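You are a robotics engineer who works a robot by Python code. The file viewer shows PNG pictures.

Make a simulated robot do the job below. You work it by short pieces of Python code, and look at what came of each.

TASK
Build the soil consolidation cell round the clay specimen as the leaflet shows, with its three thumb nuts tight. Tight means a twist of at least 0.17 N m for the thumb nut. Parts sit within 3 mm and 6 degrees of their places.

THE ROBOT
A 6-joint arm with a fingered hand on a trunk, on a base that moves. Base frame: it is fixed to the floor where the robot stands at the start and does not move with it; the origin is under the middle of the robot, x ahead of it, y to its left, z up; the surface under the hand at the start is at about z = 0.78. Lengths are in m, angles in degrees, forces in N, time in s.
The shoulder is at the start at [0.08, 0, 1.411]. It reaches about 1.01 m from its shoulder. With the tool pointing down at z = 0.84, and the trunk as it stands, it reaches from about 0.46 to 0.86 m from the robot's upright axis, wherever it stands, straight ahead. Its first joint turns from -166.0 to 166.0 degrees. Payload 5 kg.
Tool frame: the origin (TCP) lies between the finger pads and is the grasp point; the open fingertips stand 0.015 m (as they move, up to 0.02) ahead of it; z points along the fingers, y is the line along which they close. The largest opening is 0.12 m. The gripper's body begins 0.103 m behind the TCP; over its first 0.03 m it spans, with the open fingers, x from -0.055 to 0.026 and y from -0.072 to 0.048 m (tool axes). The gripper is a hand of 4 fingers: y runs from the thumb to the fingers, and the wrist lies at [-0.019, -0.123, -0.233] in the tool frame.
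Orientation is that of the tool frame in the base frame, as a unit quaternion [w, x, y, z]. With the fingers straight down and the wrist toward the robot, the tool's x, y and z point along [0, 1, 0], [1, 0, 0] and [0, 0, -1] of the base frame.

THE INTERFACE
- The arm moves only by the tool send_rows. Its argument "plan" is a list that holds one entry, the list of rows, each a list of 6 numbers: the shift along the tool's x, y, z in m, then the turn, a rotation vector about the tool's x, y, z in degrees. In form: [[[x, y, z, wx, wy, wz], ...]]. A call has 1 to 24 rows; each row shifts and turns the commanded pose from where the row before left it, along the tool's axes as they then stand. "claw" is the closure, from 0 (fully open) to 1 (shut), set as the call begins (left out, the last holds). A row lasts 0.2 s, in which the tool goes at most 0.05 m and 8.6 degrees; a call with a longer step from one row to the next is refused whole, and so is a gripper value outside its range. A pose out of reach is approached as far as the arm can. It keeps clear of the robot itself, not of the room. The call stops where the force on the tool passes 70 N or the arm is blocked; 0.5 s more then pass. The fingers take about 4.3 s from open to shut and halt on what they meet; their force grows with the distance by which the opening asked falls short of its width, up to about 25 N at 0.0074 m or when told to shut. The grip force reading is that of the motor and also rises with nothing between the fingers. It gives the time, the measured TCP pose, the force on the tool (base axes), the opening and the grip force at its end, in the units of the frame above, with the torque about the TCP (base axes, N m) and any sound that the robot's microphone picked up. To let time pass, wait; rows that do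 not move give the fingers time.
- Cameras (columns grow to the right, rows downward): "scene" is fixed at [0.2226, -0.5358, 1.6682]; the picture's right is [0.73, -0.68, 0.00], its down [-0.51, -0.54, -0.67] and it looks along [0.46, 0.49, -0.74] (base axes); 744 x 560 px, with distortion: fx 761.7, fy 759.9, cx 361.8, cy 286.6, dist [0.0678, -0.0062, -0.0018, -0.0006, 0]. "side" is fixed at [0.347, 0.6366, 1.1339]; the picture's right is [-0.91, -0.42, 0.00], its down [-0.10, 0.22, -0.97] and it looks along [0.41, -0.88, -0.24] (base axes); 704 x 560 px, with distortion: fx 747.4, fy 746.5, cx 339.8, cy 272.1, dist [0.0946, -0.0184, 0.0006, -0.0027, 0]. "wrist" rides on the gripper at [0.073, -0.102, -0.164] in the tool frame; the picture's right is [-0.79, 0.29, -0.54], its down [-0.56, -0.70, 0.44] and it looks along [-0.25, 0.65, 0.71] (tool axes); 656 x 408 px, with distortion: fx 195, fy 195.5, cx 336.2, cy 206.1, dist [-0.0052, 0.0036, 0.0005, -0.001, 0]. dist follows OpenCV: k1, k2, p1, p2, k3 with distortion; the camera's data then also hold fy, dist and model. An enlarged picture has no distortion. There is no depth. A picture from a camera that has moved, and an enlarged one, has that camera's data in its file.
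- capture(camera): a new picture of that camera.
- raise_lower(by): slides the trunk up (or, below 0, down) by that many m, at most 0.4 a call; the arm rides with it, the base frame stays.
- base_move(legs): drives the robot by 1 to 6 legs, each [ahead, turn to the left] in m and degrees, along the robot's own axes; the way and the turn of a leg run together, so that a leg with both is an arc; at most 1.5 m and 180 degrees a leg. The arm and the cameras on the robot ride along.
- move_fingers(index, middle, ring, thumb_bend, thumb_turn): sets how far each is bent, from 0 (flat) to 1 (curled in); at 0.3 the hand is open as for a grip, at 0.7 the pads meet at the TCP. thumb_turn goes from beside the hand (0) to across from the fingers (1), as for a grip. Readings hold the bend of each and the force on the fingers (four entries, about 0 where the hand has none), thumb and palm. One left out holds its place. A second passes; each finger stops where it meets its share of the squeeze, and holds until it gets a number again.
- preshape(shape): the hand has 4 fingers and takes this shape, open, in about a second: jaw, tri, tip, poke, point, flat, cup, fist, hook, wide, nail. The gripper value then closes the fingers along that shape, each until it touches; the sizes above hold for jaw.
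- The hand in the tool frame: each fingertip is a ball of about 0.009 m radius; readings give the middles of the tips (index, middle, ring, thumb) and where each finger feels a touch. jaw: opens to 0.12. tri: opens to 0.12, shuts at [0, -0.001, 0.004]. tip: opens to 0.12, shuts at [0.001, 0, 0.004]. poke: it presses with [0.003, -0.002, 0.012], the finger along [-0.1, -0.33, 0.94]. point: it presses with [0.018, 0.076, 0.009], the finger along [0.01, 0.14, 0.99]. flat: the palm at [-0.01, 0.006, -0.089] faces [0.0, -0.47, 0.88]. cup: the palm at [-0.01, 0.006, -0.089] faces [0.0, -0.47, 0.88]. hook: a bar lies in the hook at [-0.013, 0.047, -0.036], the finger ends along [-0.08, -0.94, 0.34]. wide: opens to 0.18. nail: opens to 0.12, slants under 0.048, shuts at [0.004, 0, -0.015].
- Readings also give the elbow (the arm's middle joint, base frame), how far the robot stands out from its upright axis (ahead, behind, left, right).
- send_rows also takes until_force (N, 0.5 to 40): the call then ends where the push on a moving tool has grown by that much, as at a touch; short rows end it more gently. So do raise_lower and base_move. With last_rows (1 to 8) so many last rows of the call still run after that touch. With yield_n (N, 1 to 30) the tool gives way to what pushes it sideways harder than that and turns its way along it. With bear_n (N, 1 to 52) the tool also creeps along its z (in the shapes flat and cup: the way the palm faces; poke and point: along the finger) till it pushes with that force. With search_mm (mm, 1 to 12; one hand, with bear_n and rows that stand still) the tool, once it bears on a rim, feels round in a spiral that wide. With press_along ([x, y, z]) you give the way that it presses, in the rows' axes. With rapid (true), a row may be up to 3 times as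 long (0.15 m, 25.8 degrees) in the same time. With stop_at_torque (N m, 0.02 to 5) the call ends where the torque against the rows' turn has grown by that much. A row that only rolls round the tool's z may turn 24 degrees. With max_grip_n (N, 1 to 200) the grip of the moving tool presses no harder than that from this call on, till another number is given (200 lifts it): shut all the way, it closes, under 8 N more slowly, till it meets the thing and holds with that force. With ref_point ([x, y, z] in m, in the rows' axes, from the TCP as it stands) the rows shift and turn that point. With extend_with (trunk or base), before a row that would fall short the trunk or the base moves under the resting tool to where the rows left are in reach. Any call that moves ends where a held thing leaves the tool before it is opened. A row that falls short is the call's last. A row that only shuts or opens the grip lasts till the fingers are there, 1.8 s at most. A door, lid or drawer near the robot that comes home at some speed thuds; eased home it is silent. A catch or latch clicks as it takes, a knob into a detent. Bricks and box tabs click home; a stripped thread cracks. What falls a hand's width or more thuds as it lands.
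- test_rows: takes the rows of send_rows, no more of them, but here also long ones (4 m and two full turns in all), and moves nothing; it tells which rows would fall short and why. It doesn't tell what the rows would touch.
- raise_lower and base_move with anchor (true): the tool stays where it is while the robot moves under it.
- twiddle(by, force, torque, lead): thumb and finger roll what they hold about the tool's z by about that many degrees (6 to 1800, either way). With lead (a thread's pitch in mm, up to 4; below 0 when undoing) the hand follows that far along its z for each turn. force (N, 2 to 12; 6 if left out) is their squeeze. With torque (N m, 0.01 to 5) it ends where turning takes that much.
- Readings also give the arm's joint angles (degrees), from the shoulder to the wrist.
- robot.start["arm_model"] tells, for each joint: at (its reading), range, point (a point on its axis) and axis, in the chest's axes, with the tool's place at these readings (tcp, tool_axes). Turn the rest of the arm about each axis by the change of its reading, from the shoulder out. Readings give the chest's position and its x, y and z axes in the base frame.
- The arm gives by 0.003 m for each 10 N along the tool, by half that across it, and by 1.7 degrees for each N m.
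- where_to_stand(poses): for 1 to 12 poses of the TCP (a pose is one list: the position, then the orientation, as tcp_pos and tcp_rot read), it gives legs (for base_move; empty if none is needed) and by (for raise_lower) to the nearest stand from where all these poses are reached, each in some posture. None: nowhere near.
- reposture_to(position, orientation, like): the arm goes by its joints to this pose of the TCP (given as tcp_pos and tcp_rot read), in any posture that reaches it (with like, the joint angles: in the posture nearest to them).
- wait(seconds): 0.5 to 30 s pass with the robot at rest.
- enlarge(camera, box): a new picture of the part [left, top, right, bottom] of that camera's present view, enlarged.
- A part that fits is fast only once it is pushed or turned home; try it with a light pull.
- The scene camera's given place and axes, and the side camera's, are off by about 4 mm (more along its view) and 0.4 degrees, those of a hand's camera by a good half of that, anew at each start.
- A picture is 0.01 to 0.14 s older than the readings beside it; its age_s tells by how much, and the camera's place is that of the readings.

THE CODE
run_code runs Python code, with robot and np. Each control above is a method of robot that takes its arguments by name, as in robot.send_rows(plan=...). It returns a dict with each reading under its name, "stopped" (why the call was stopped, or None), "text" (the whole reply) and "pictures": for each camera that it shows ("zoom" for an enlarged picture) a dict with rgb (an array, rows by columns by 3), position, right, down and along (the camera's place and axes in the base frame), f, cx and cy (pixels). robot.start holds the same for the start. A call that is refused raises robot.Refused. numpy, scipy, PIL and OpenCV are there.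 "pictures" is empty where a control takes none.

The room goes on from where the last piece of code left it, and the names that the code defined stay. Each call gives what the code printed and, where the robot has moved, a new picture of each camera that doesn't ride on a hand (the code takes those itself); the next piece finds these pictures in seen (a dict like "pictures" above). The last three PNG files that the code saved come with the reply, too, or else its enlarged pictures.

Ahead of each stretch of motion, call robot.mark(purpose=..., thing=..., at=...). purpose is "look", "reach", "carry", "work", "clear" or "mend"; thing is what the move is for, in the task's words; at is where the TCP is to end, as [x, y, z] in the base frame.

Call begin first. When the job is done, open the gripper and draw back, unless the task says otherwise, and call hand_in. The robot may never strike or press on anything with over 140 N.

Request:
begin()

```text
The code runs in /workdir/runs/start0.
clock: 0.0
tcp_pos: [0.5227, -0.4862, 1.0293]
tcp_rot: [0.0, 0.707, 0.707, 0.0]
wrist_force: [-0.4, -0.1, 0.4]
ft_torque: [0.0, 0.0, 0.01]
opening: 0.1196
gripper_force: 0.1
shape: jaw
bend: [0.3, 0.3, 0.3, 0.3, 0.97]
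finger forces: [0.1, 0.0, 0.0, 0.0, 0.0, 0.1]
fingertips: [[0.008, 0.0682, 0.0039], [-0.0138, 0.0685, 0.0052], [-0.0357, 0.0687, -0.0002], [-0.0004, -0.0688, 0.0015]]
joint angles: [57.7, 39.3, 0.0, 81.7, 30.9, -97.9, -47.0]
elbow: [0.2345, -0.2425, 1.1196]
trunk travel left (down, up): [-0.69, 0.15]
robot x, y, heading: [-0.0016, 0.0025, -0.1]
stands out: [0.615, 0.296, 0.338, 0.562]
chest position: [0.0015, -0.0005, 1.4104]
chest axes: [[1.0, 0.0, -0.0001], [0.0, 1.0, 0.0002], [0.0001, -0.0002, 1.0]]
at 0 s; pictures: scene, side
```

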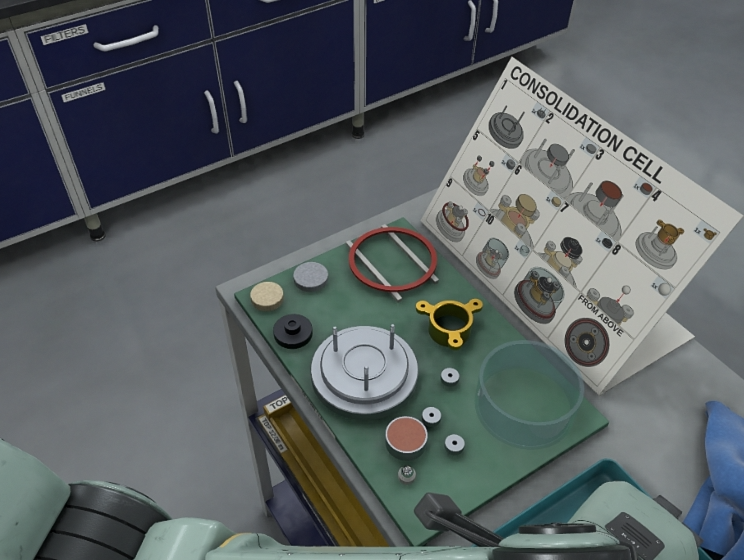

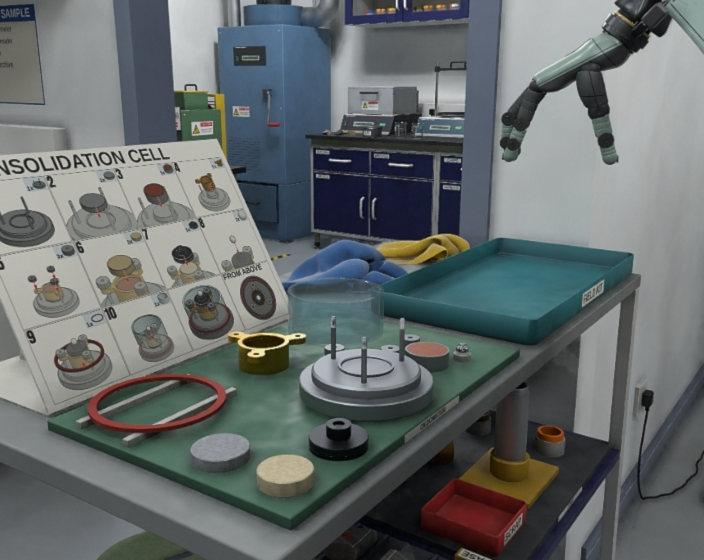

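```python
from PIL import Image
def save(p,name):
    Image.fromarray(np.asarray(p['rgb']).astype(np.uint8)).save(name)
def zoom(cam,box,name=None):
    r=robot.enlarge(camera=cam,box=box)
    p=r['pictures']['zoom']
    if name: save(p,name)
    return p
p=zoom('scene',[420,50,744,400],'a.png')
print({k:(v if k!='rgb' else v.shape) for k,v in p.items()})
p=zoom('side',[0,130,300,420],'b.png')
print(robot.start.keys()); print(robot.start['arm_model'])
```

```text
{'position': array([ 0.2226, -0.5358,  1.6682]), 'right': array([ 0.7299, -0.6835,  0.    ]), 'down': array([-0.5085, -0.543 , -0.6683]), 'along': array([ 0.4568,  0.4878, -0.7439]), 'f': 1232.9, 'cx': 128.7, 'cy': 380.6, 'age_s': 0.09, 'rgb': (564, 744, 3)}
dict_keys(['stopped', 'text', 'clock', 'tcp_pos', 'tcp_rot', 'wrist_force', 'ft_torque', 'opening', 'gripper_force', 'shape', 'bend', 'finger forces', 'fingertips', 'joint angles', 'elbow', 'trunk travel left (down, up)', 'robot x, y, heading', 'stands out', 'chest position', 'chest axes', 'pictures', 'arm_model'])
{'at': [57.73, 39.33, 0.0, 81.72, 30.87, -97.85, -47.0], 'range': [[-164.0, 164.0], [-66.0, 124.0], [0.0, 0.0], [2.0, 147.0], [-164.0, 164.0], [-115.0, 115.0], [-172.0, 172.0]], 'point': [[0.0799, 0.0003, 0.1051], [0.0799, 0.0003, 0.0001], [0.1212, -0.0652, -0.0944], [0.2337, -0.2433, -0.2903], [0.2941, -0.3389, -0.2673], [0.3998, -0.5063, -0.1481], [0.4419, -0.5064, -0.204]], 'axis': [[0.0001, -0.0002, -1.0], [-0.8455, -0.5339, 0.0], [0.0, 0.0, 0.0], [-0.8455, -0.5339, 0.0], [0.4574, -0.7243, 0.5159], [-0.5844, -0.6821, -0.4396], [0.6015, -0.0005, -0.7989]], 'slides': [False, False, False, False, False, False, False], 'tcp': [0.5226, -0.487, -0.3811], 'tool_axes': [[0.0002, 1.0, -0.0005], [1.0, -0.0002, -0.0004], [-0.0004, -0.0005, -1.0]]}
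at 0 s; pictures: a.png, b.png
```

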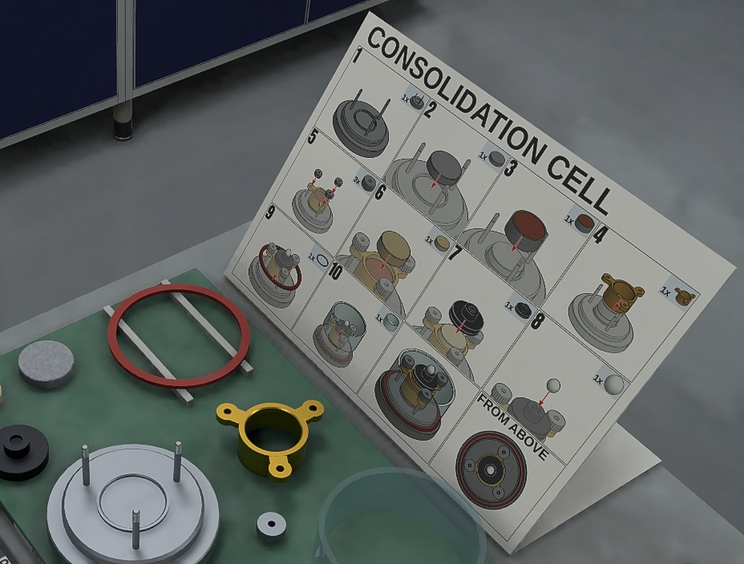

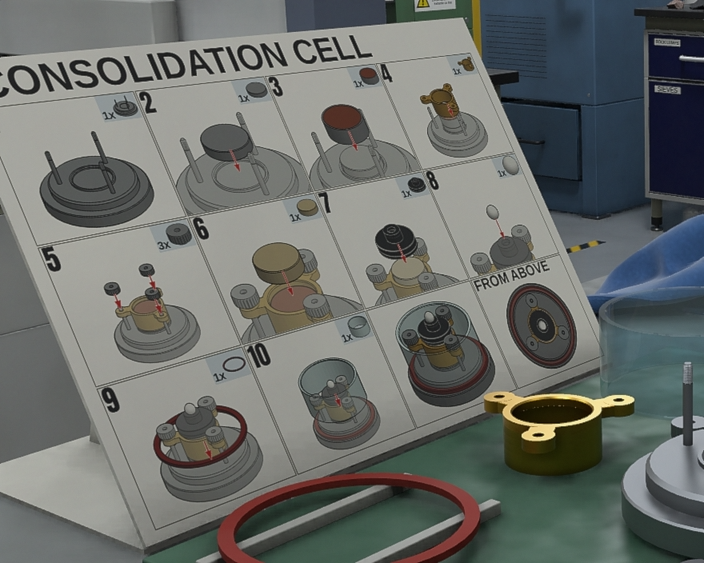

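```python
p=zoom('side',[0,165,125,265],'a.png')
p=zoom('side',[115,150,240,250],'b.png')
p=zoom('side',[10,225,160,335],'c.png')
```

```text
at 0 s; pictures: a.png, b.png, c.png
```

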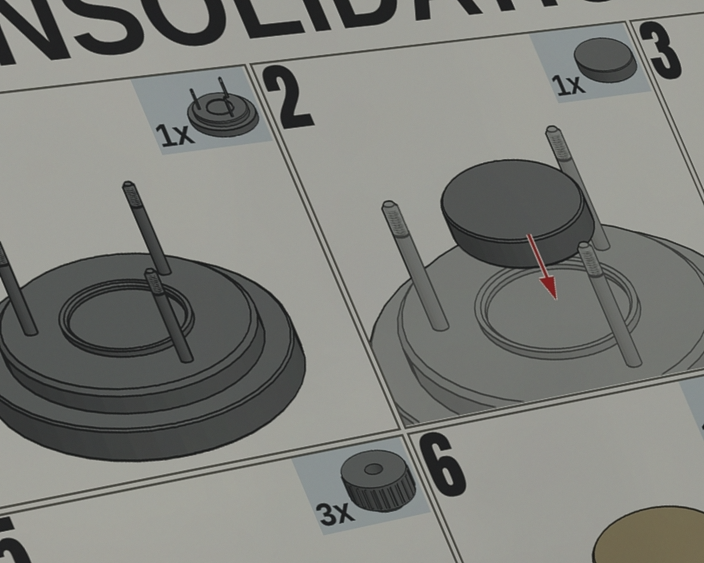

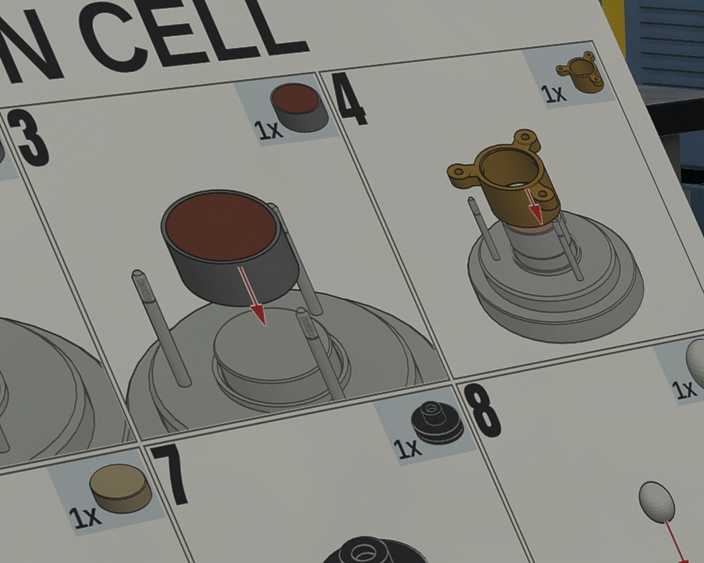

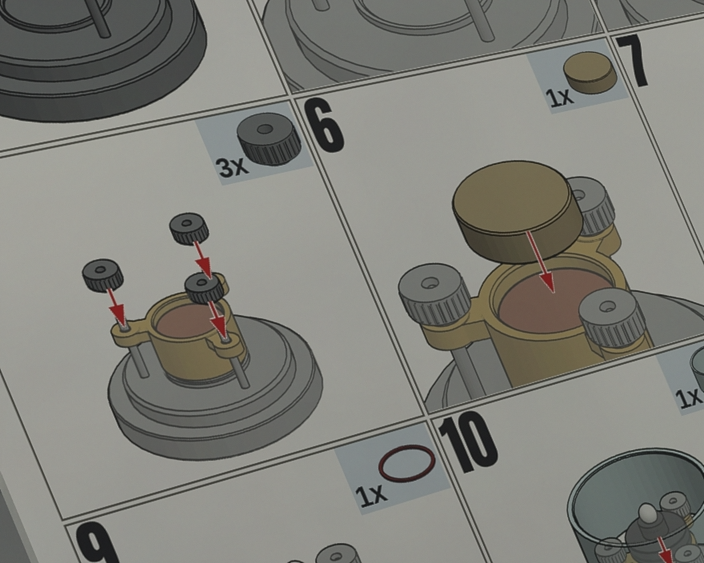

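```python
p=zoom('side',[145,205,270,305],'a.png')
p=zoom('side',[30,295,190,415],'b.png')
p=zoom('side',[165,255,295,360],'c.png')
```

```text
at 0 s; pictures: a.png, b.png, c.png
```

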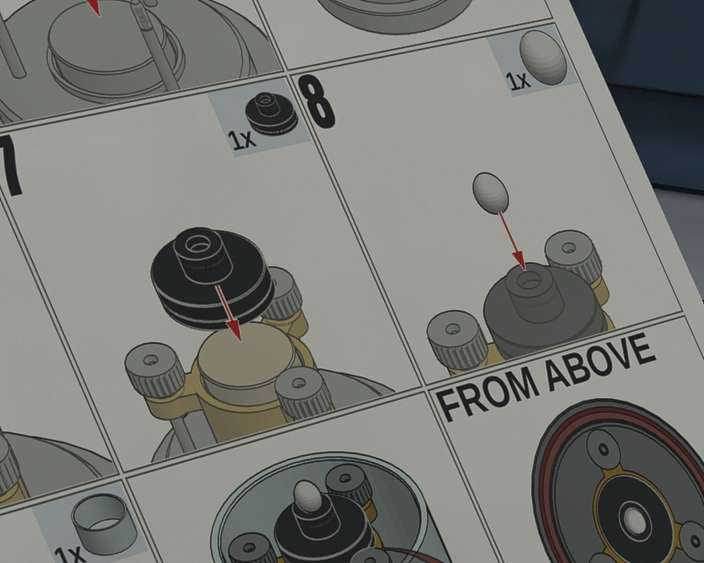

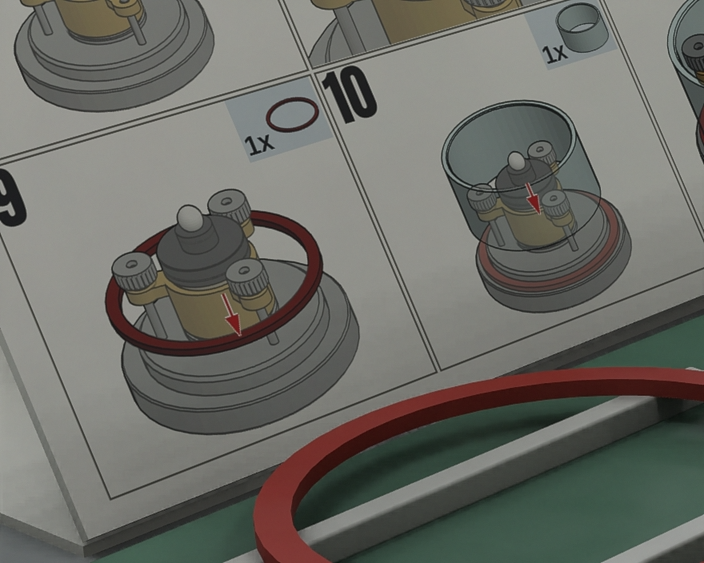

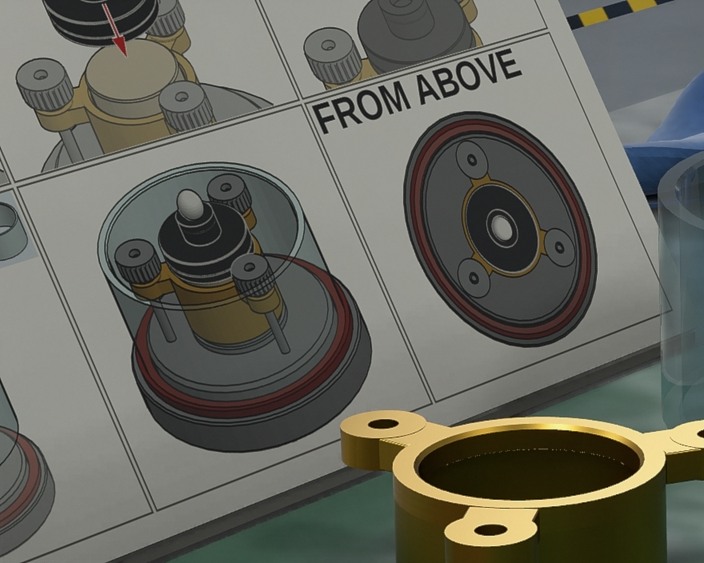

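```python
p=zoom('side',[280,270,490,430],'a.png')
p=zoom('scene',[300,290,500,500],'b.png')
p=zoom('side',[170,400,390,510],'c.png')
```

```text
at 0 s; pictures: a.png, b.png, c.png
```

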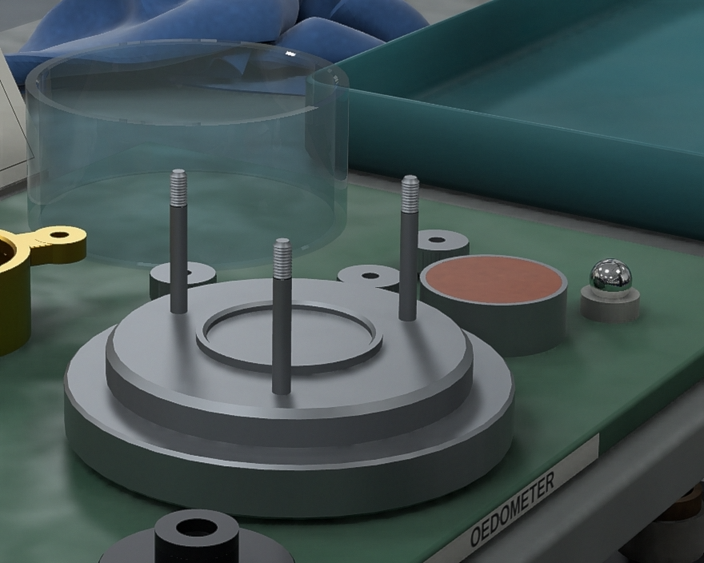

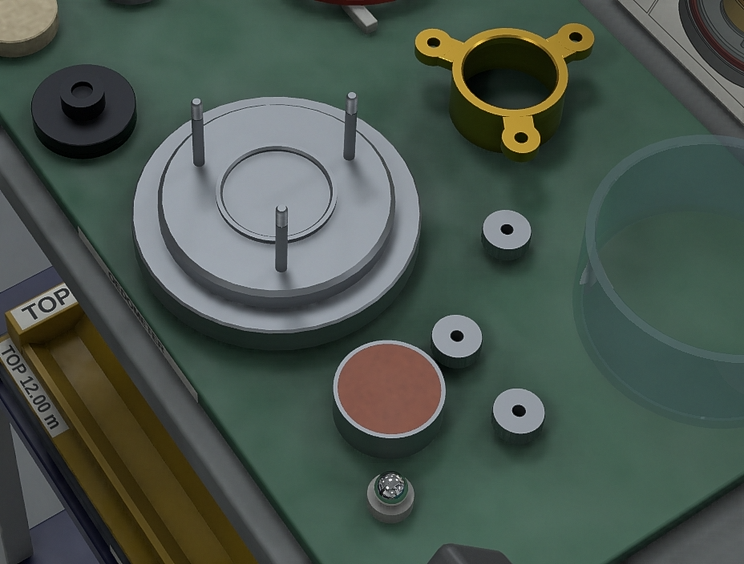

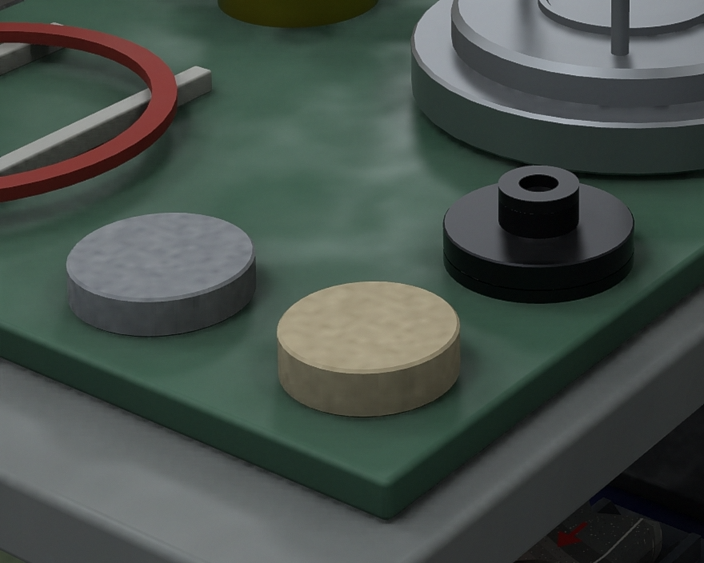

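```python
import pickle, cv2
from scipy.spatial.transform import Rotation as Rot
from scipy.optimize import least_squares
Z={}
def zc(cam,cx,cy,w):
    W,H=(744,560) if cam=='scene' else (704,560)
    h=w*H/W
    return zoom(cam,[int(cx-w/2),int(cy-h/2),int(cx+w/2),int(cy+h/2)])
spec={'base':((364,368,140),(366,372,150)),'grey':((311,275,100),(220,452,100)),'beige':((267,294,100),(285,475,100)),
'cap':((293,331,100),(338,438,100)),'spec':((425,445,124),(435,352,100)),'nut1':((450,376,100),(350,345,110)),
'collar':((450,322,110),(265,352,110)),'seal':((393,262,124),(157,405,170)),'wall':((530,393,150),(336,315,120))}
for k,(a,b) in spec.items():
    Z[k,'scene']=zc('scene',*a); Z[k,'side']=zc('side',*b)
Z['hand','side']=zc('side',565,110,170)
save(Z['hand','side'],'a.png')
r=robot.capture(camera='wrist'); W0=r['pictures']['wrist']; save(W0,'b.png')
print({k:(v if k!='rgb' else v.shape) for k,v in W0.items()})
print({k:(v if k!='rgb' else v.shape) for k,v in Z['hand','side'].items()})
S0=robot.start['pictures']
print({k:(v if k!='rgb' else v.shape) for k,v in S0['side'].items()})
save(Z['base','scene'],'c.png')
pickle.dump(Z,open('Z.pkl','wb'))
```

```text
{'position': array([ 0.4202, -0.4147,  1.1947]), 'right': array([ 0.287 , -0.7893,  0.5428]), 'down': array([-0.7011, -0.5592, -0.4425]), 'along': array([ 0.6527, -0.2537, -0.7138]), 'f': 195.0, 'cx': 336.2, 'cy': 206.1, 'fy': 195.5, 'dist': array([-0.0052,  0.0036,  0.0005, -0.001 ,  0.    ]), 'model': 'radial', 'age_s': 0.114, 'rgb': (408, 656, 3)}
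{'position': array([0.347 , 0.6366, 1.1339]), 'right': array([-0.9075, -0.42  ,  0.    ]), 'down': array([-0.1027,  0.2219, -0.9696]), 'along': array([ 0.4072, -0.88  , -0.2445]), 'f': 3138.4, 'cx': -582.8, 'cy': 957.4, 'age_s': 0.125, 'rgb': (563, 704, 3)}
{'position': array([0.347 , 0.6366, 1.1339]), 'right': array([-0.9075, -0.42  ,  0.    ]), 'down': array([-0.1027,  0.2219, -0.9696]), 'along': array([ 0.4072, -0.88  , -0.2445]), 'f': 747.4, 'cx': 339.8, 'cy': 272.1, 'fy': 746.5, 'dist': array([ 0.0946, -0.0184,  0.0006, -0.0027,  0.    ]), 'model': 'radial', 'age_s': 0.125, 'rgb': (560, 704, 3)}
at 0 s; pictures: a.png, b.png, c.png
```

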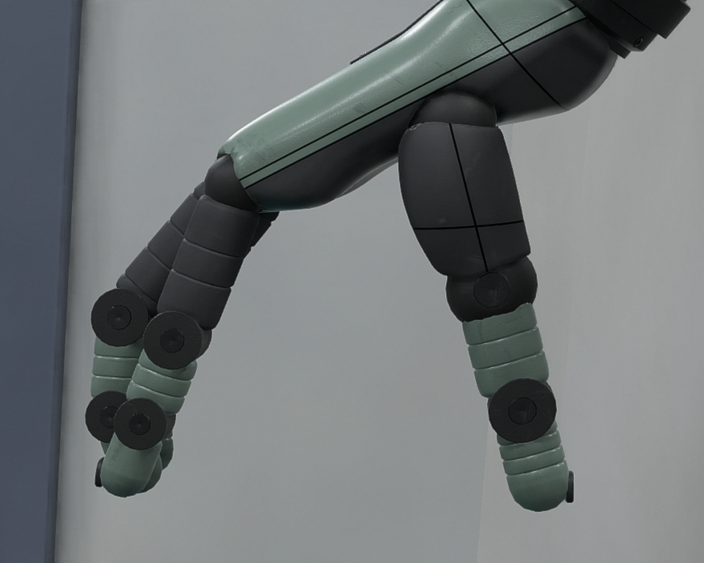

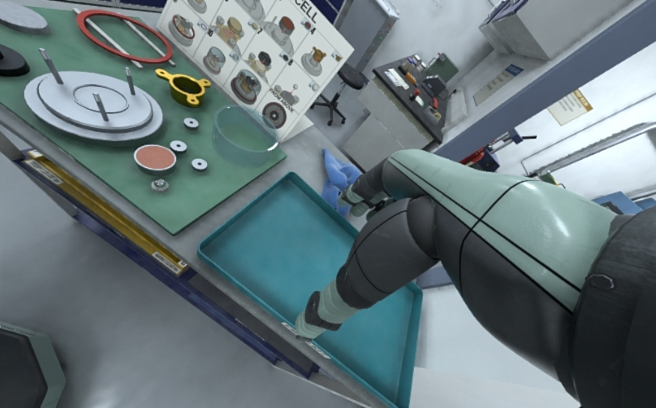

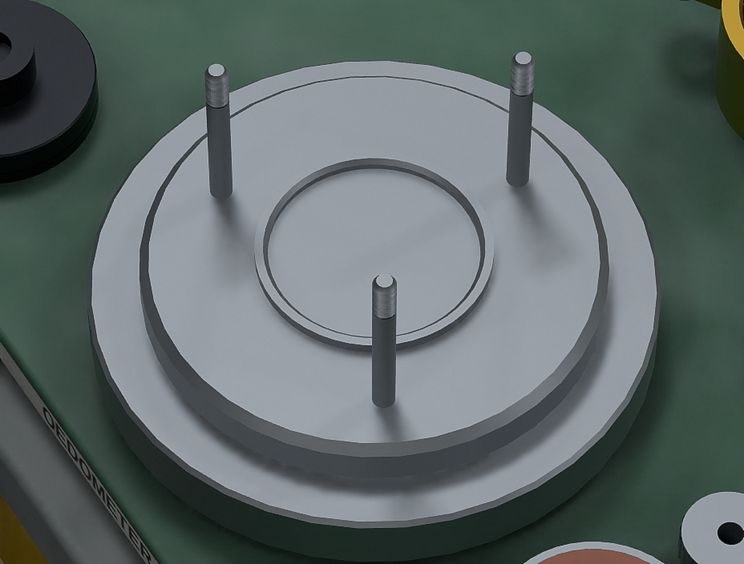

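```python
save(Z['base','side'],'a.png');save(Z['collar','side'],'b.png');save(Z['collar','scene'],'c.png')
```

```text
at 0 s; pictures: a.png, b.png, c.png
```

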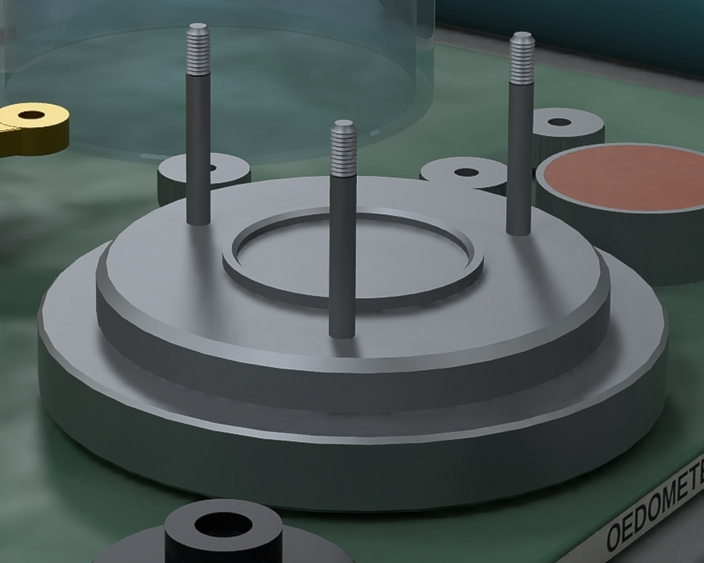

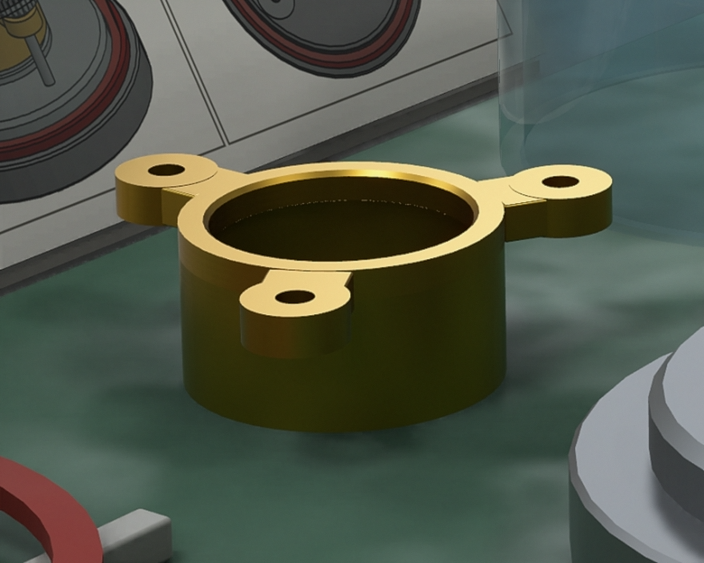

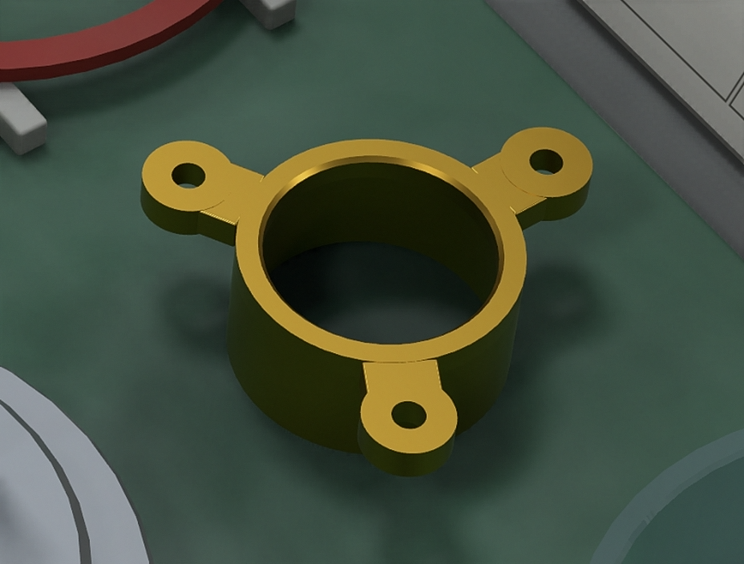

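```python
save(Z['spec','side'],'a.png');save(Z['spec','scene'],'b.png');save(Z['nut1','scene'],'c.png')
```

```text
at 0 s; pictures: a.png, b.png, c.png
```

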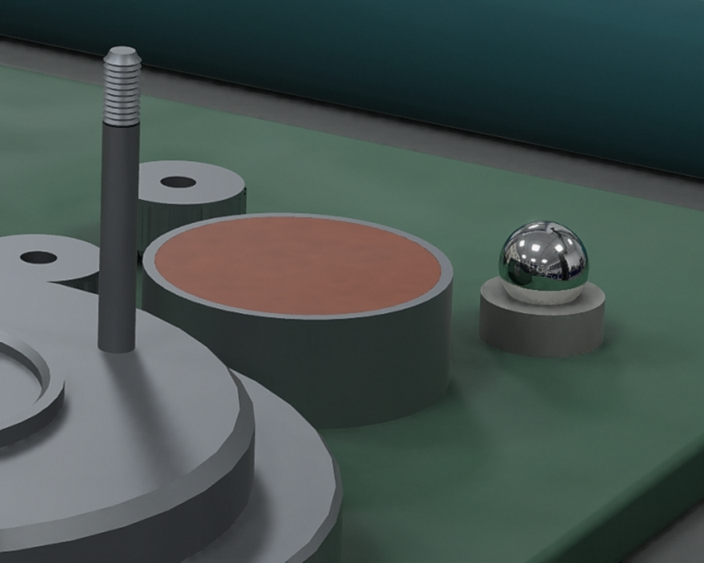

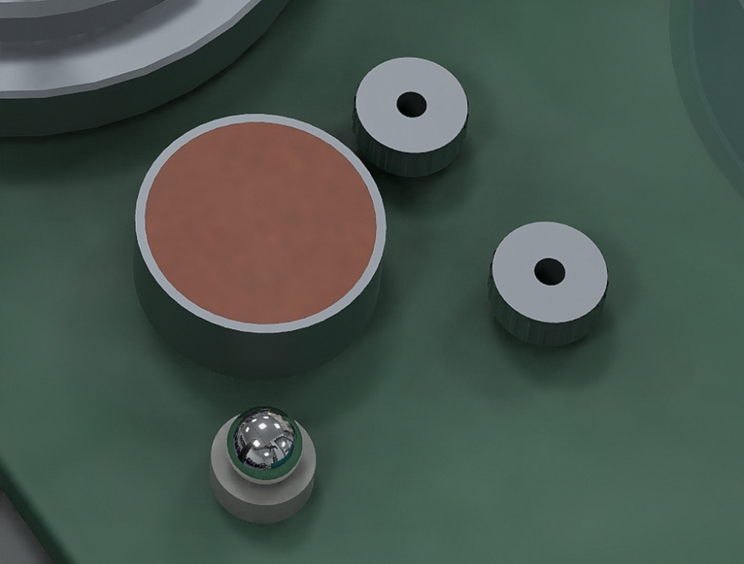

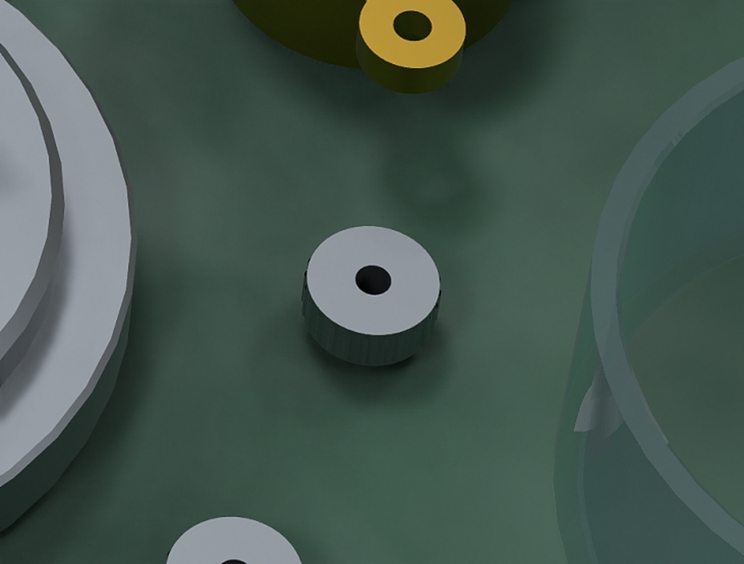

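```python
save(Z['cap','side'],'a.png');save(Z['cap','scene'],'b.png');save(Z['grey','scene'],'c.png')
```

```text
at 0 s; pictures: a.png, b.png, c.png
```

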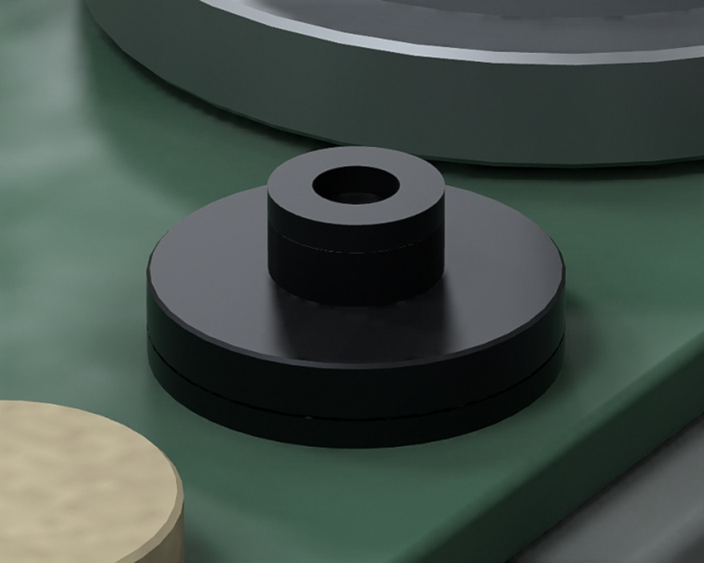

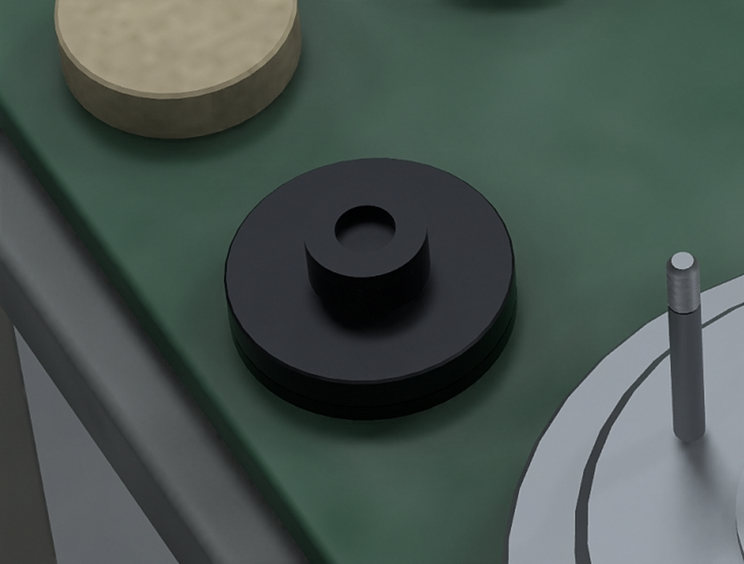

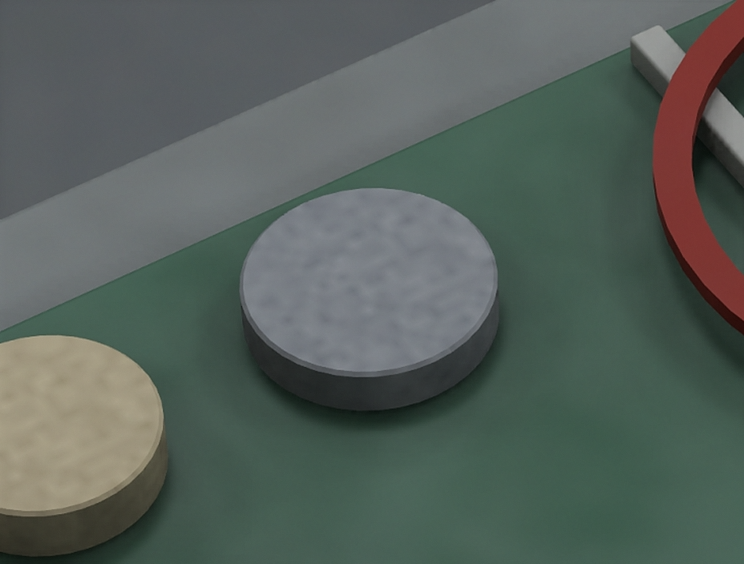

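```python
save(Z['grey','side'],'a.png');save(Z['beige','side'],'b.png');save(Z['beige','scene'],'c.png')
```

```text
at 0 s; pictures: a.png, b.png, c.png
```

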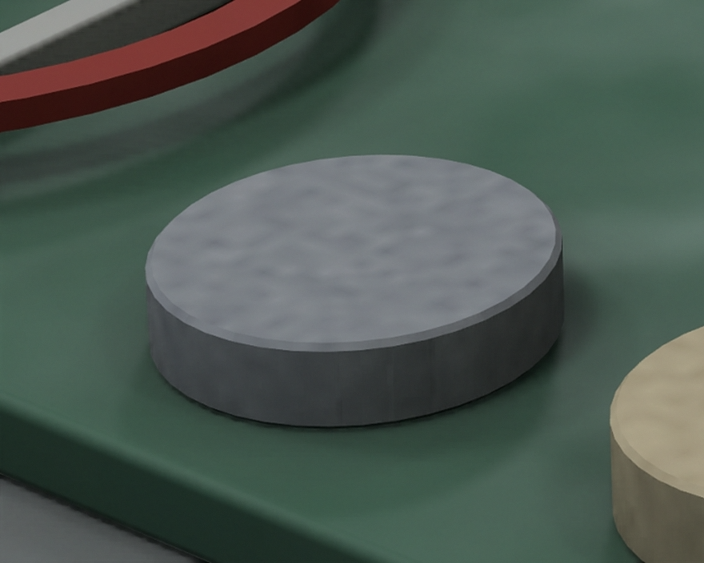

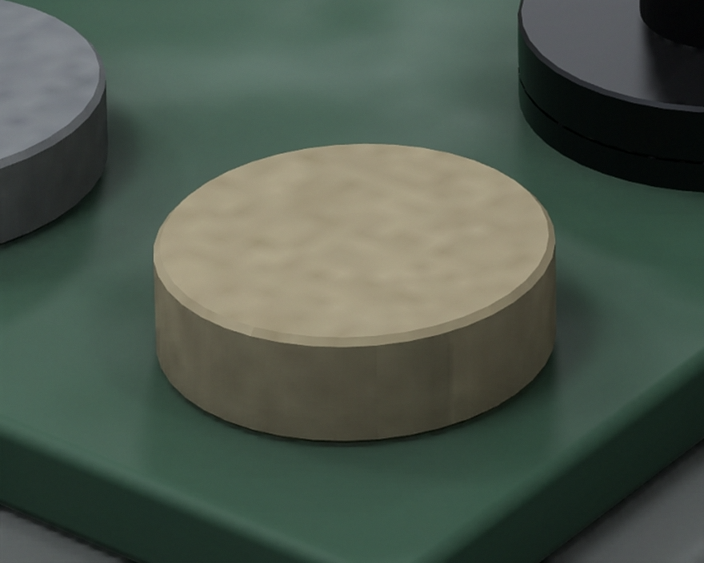

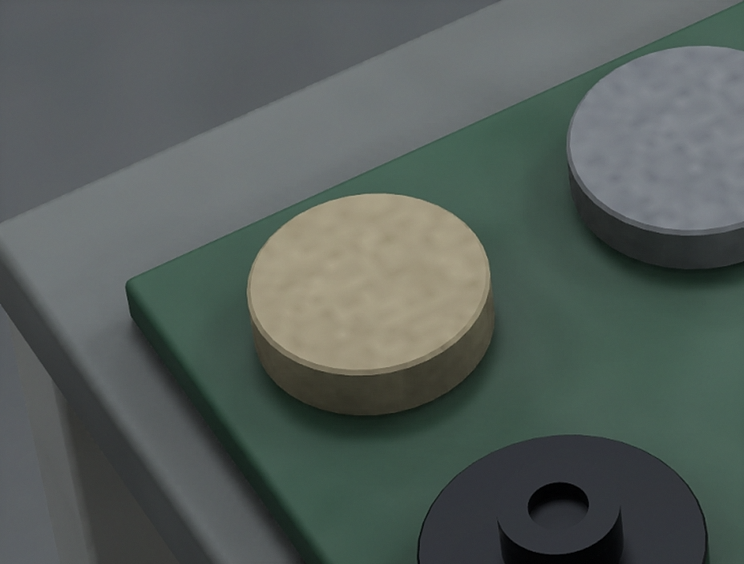

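```python
save(Z['seal','side'],'a.png');save(Z['seal','scene'],'b.png');save(Z['wall','scene'],'c.png')
```

```text
at 0 s; pictures: a.png, b.png, c.png
```

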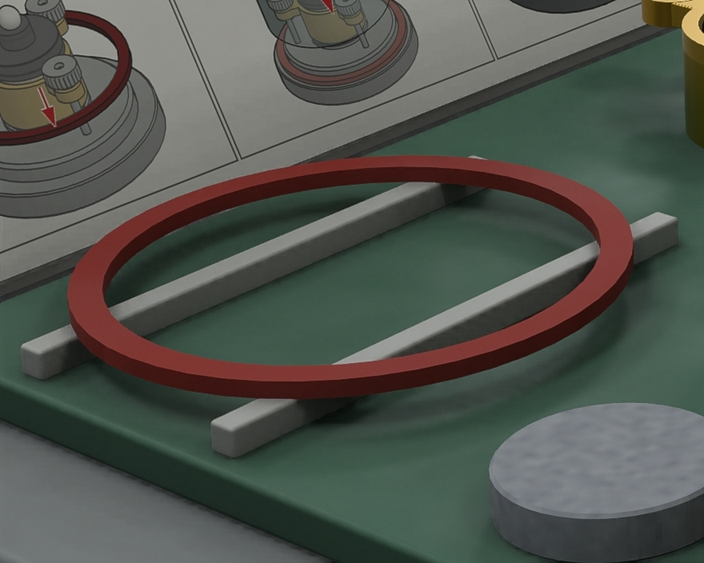

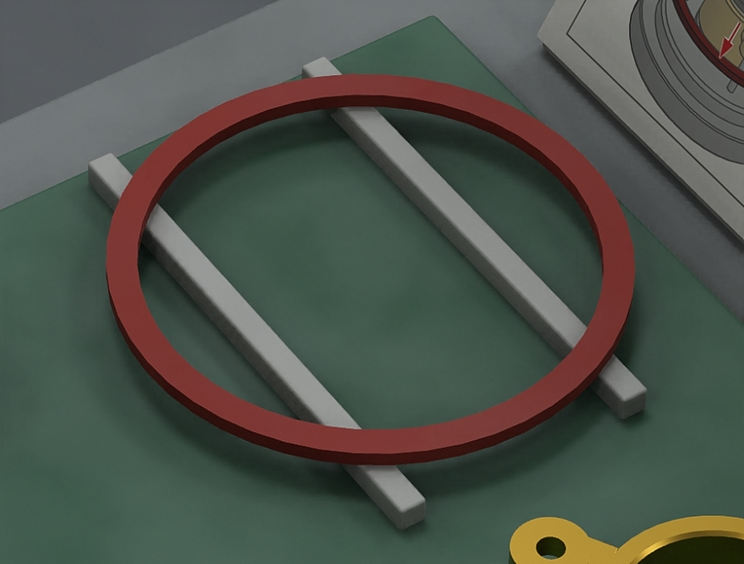

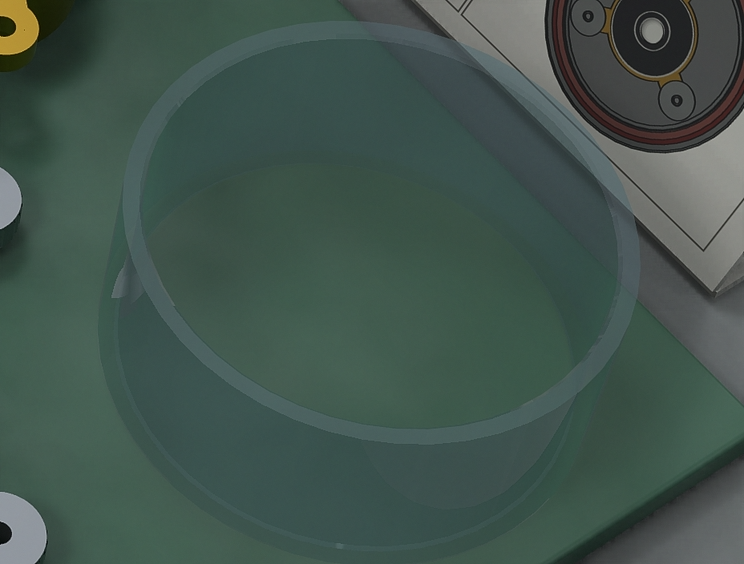

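```python
for (k,c),p in Z.items(): p['cam']=c
W0['cam']='wrist'
CORR={'scene':np.zeros(6),'side':np.zeros(6),'wrist':np.zeros(6)}  # rotvec (cam frame), shift (cam frame)
def camRT(p,corr=None):
    R=np.array([p['right'],p['down'],p['along']],float)
    U,_,Vt=np.linalg.svd(R); R=U@Vt
    c=(CORR if corr is None else corr)[p['cam']]
    C=np.array(p['position'])+R.T@c[3:]
    return Rot.from_rotvec(c[:3]).as_matrix()@R,C
def proj(p,X,corr=None):
    R,C=camRT(p,corr); X=np.asarray(X,float)
    Y=(X-C)@R.T
    x=Y[...,0]/Y[...,2]; y=Y[...,1]/Y[...,2]
    if 'dist' in p:
        k1,k2,p1,p2,k3=p['dist']; r2=x*x+y*y; s=1+k1*r2+k2*r2**2+k3*r2**3
        x,y=x*s+2*p1*x*y+p2*(r2+2*x*x), y*s+p1*(r2+2*y*y)+2*p2*x*y
    return np.stack([p['f']*x+p['cx'],p.get('fy',p['f'])*y+p['cy']],-1)
def ray(p,uv,corr=None):
    R,C=camRT(p,corr)
    if 'dist' in p:
        K=np.array([[p['f'],0,p['cx']],[0,p['fy'],p['cy']],[0,0,1]])
        x,y=cv2.undistortPoints(np.array([[uv]],float),K,np.array(p['dist']))[0,0]
    else: x,y=(uv[0]-p['cx'])/p['f'],(uv[1]-p['cy'])/p['f']
    d=R.T@np.array([x,y,1]); return C,d/np.linalg.norm(d)
def onz(p,uv,z):
    C,d=ray(p,uv); return C+d*(z-C[2])/d[2]
def tri(obs,corr=None):
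    A=np.zeros((3,3));b=np.zeros(3);rs=[]
    for p,uv in obs:
        C,d=ray(p,uv,corr);M=np.eye(3)-np.outer(d,d);A+=M;b+=M@C;rs.append((C,M))
    X=np.linalg.solve(A,b); return X,[np.linalg.norm(M@(X-C)) for C,M in rs]
np.set_printoptions(precision=4,suppress=True,linewidth=160)
def o(k,a,b,k2=None): return [(Z[k,'scene'],a),(Z[k2 or k,'side'],b)]
PTS={'sA':o('base',(216.5,70),(343.5,123)),'sB':o('base',(523,58),(198,26)),'sC':o('base',(385.5,281),(522,34.5)),
'hA':o('collar',(188.5,175.5),(295,297)),'hB':o('collar',(546,161.5),(166,170)),'hC':o('collar',(409,415),(561.5,181.5)),
'n1':o('nut1',(373.5,280),(204,167),'base'),'n2':o('spec',(412,104.5),(38,257.5)),'n3':o('spec',(550,271.5),(178,182)),
'ball':o('spec',(265,443),(544,265)),'spec':o('spec',(261,222),(298,264.5)),'cap':o('cap',(365.5,228),(356,185)),
'grey':o('grey',(370,279),(354,245)),'beige':o('beige',(370,280),(354,238))}
for k,v in PTS.items():
    X,e=tri(v);print(k,X,np.array(e)*1000)
def qR(q): return Rot.from_quat([q[1],q[2],q[3],q[0]]).as_matrix()
s=robot.start
T=np.array(s['tcp_pos'])+np.array(s['fingertips'])@qR(s['tcp_rot']).T
print(proj(Z['hand','side'],T)); print(proj(W0,T))
for k,v in PTS.items(): print(k,proj(W0,tri(v)[0]))
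r=robot.enlarge(camera='wrist',box=[0,0,240,200]); p=r['pictures']['zoom'];p['cam']='wrist';Z['w0','wrist']=p; save(p,'a.png')
print({k:(v if k!='rgb' else v.shape) for k,v in p.items()})
```

```text
sA [ 0.6334 -0.0453  0.8765] [1.1679 1.1679]
sB [ 0.6925 -0.095   0.8767] [1.45 1.45]
sC [ 0.6195 -0.1217  0.8768] [1.0964 1.0964]
hA [ 0.7804 -0.071   0.8265] [1.6677 1.6677]
hB [ 0.8395 -0.1207  0.8267] [1.8869 1.8869]
hC [ 0.7662 -0.1473  0.8269] [1.4997 1.4997]
n1 [ 0.7283 -0.1742  0.8093] [1.4847 1.4847]
n2 [ 0.6631 -0.2007  0.8092] [1.1123 1.1123]
n3 [ 0.654  -0.2495  0.8095] [1.015 1.015]
ball [ 0.5807 -0.2364  0.809 ] [0.4814 0.4814]
spec [ 0.6149 -0.2013  0.8153] [0.8513 0.8513]
cap [0.6241 0.0386 0.818 ] [0.8886 0.8886]
grey [0.7142 0.1036 0.8056] [1.4213 1.4213]
beige [0.6387 0.1171 0.8074] [0.965 0.965]
[[117.1071 483.2773]
 [129.6634 481.4856]
 [143.1612 461.2442]
 [528.8381 490.6296]]
[[341.8518 198.8067]
 [354.3819 208.6203]
 [369.6276 215.9959]
 [306.5636 316.9948]]
sA [42.7036 49.5332]
sB [126.3176  67.5822]
sC [95.6875 93.0838]
hA [161.2831  72.0526]
hB [204.6408  81.2127]
hC [191.7956  99.6594]
n1 [190.2979 121.5306]
n2 [177.622  144.6985]
n3 [198.4735 162.6474]
ball [158.9901 181.9111]
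spec [155.3979 156.1892]
cap [-18.1876  44.7177]
grey [18.2631 14.2804]
beige [-79.4509   1.9812]
{'position': array([ 0.4202, -0.4147,  1.1947]), 'right': array([ 0.287 , -0.7893,  0.5428]), 'down': array([-0.7011, -0.5592, -0.4425]), 'along': array([ 0.6527, -0.2537, -0.7138]), 'f': 402.0, 'cx': 683.7, 'cy': 424.1, 'age_s': 0.114, 'rgb': (412, 656, 3), 'cam': 'wrist'}
at 0 s; pictures: a.png
```

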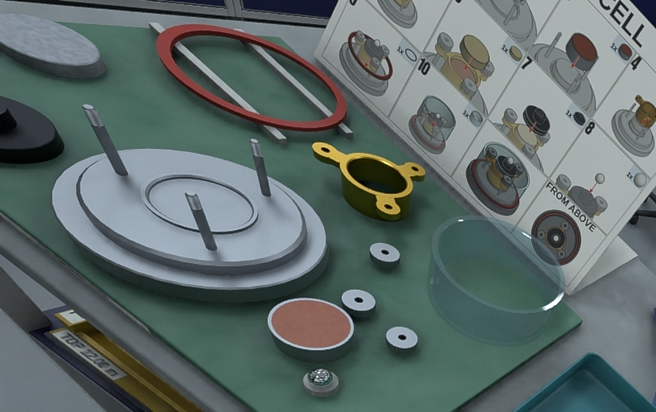

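```python
wp={'sA':(88,106),'sB':(254,140),'sC':(191,195),'hA':(326,150),'hB':(414,169),'hC':(388,207),'n1':(384.5,252.5),'n2':(358,299.5),'n3':(402,337.5),'ball':(321,376.5),'spec':(311,323)}
for k,v in wp.items(): PTS[k].append((Z['w0','wrist'],v))
KNOWN=[(Z['hand','side'],(538,480),T[3],3),(Z['hand','side'],(127,470),T[0],3)]
LEVEL=[['sA','sB','sC'],['hA','hB','hC'],['n1','n2','n3']]
def BA(verbose=True):
    keys=list(PTS); X0=np.array([tri(PTS[k])[0] for k in keys])
    cams=['scene','side','wrist']
    def un(v): return {c:v[6*i:6*i+6] for i,c in enumerate(cams)},v[18:].reshape(-1,3)
    def res(v):
        c,X=un(v);r=[]
        for i,k in enumerate(keys):
            sg=2.5 if k in('grey','beige','spec','ball') else 0.8
            for p,uv in PTS[k]: r+=list((proj(p,X[i],c)-uv)/sg)
        for p,uv,Y,sg in KNOWN: r+=list((proj(p,Y,c)-uv)/sg)
        for g in LEVEL:
            z=np.array([X[keys.index(k),2] for k in g]); r+=list((z-z.mean())/1e-4)
        for cm in cams:
            f=0.55 if cm=='wrist' else 1
            r+=list(c[cm][:3]/np.radians(0.25*f))+list(c[cm][3:]/(np.array([.0025,.0025,.005])*f))
        return np.array(r)
    v0=np.concatenate([CORR[c] for c in cams]+[X0.ravel()])
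    so=least_squares(res,v0,x_scale=1e-3)
    c,X=un(so.x)
    for cm in cams: CORR[cm]=c[cm].copy()
    cov=np.linalg.inv(so.jac.T@so.jac); sd=np.sqrt(np.diag(cov))[18:].reshape(-1,3)
    if verbose:
        print('cost',so.cost)
        for cm in cams: print(cm,np.degrees(c[cm][:3]),c[cm][3:]*1000)
        for i,k in enumerate(keys): print(k,X[i],sd[i]*1000,[np.round(np.linalg.norm(proj(p,X[i])-uv),1) for p,uv in PTS[k]])
        for p,uv,Y,sg in KNOWN: print(p['cam'],np.round(proj(p,Y)-uv,1))
    return dict(zip(keys,X))
P=BA()
```

```text
cost 11.027751720567586
scene [ 0.0663 -0.1106  0.0446] [ 1.1878 -2.054  -7.4387]
side [0.1822 0.0456 0.0382] [-0.6414  0.3433  3.1862]
wrist [-0.0985 -0.0615  0.0499] [-0.4688 -0.9726  4.1325]
sA [ 0.636  -0.0457  0.8739] [1.0626 1.8084 1.0721] [np.float64(0.4), np.float64(0.3), np.float64(1.0)]
sB [ 0.6956 -0.096   0.8739] [1.1374 1.7442 1.0706] [np.float64(0.4), np.float64(0.1), np.float64(0.9)]
sC [ 0.6223 -0.1227  0.8739] [0.9786 1.6671 1.0609] [np.float64(0.3), np.float64(0.5), np.float64(1.1)]
hA [ 0.784  -0.0724  0.8235] [1.3875 1.8622 1.2493] [np.float64(0.3), np.float64(0.0), np.float64(0.8)]
hB [ 0.8436 -0.1226  0.8235] [1.5411 1.8354 1.2551] [np.float64(0.1), np.float64(0.1), np.float64(0.5)]
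hC [ 0.77   -0.1492  0.8235] [1.3112 1.7481 1.2391] [np.float64(0.6), np.float64(0.4), np.float64(0.3)]
n1 [ 0.7319 -0.1762  0.8056] [1.219  1.7078 1.2177] [np.float64(0.2), np.float64(0.6), np.float64(0.5)]
n2 [ 0.6664 -0.2026  0.8056] [1.0438 1.6441 1.2094] [np.float64(0.2), np.float64(0.1), np.float64(0.5)]
n3 [ 0.6574 -0.2519  0.8055] [1.0074 1.6154 1.2058] [np.float64(0.1), np.float64(0.2), np.float64(0.6)]
ball [ 0.5836 -0.2385  0.8051] [0.9528 1.6448 1.2532] [np.float64(0.9), np.float64(1.0), np.float64(1.0)]
spec [ 0.6179 -0.203   0.8116] [1.0133 1.6773 1.248 ] [np.float64(0.5), np.float64(0.1), np.float64(1.5)]
cap [0.6264 0.0382 0.8157] [1.1508 1.9975 1.2711] [np.float64(0.5), np.float64(0.3)]
grey [0.7167 0.1031 0.8035] [1.4238 2.234  1.4149] [np.float64(0.5), np.float64(0.3)]
beige [0.6408 0.1168 0.8054] [1.2996 2.2338 1.3963] [np.float64(0.4), np.float64(0.2)]
side [-0.2 -1.4]
side [-2.8  1.1]
at 0 s; pictures: none, as the robot has not moved
```

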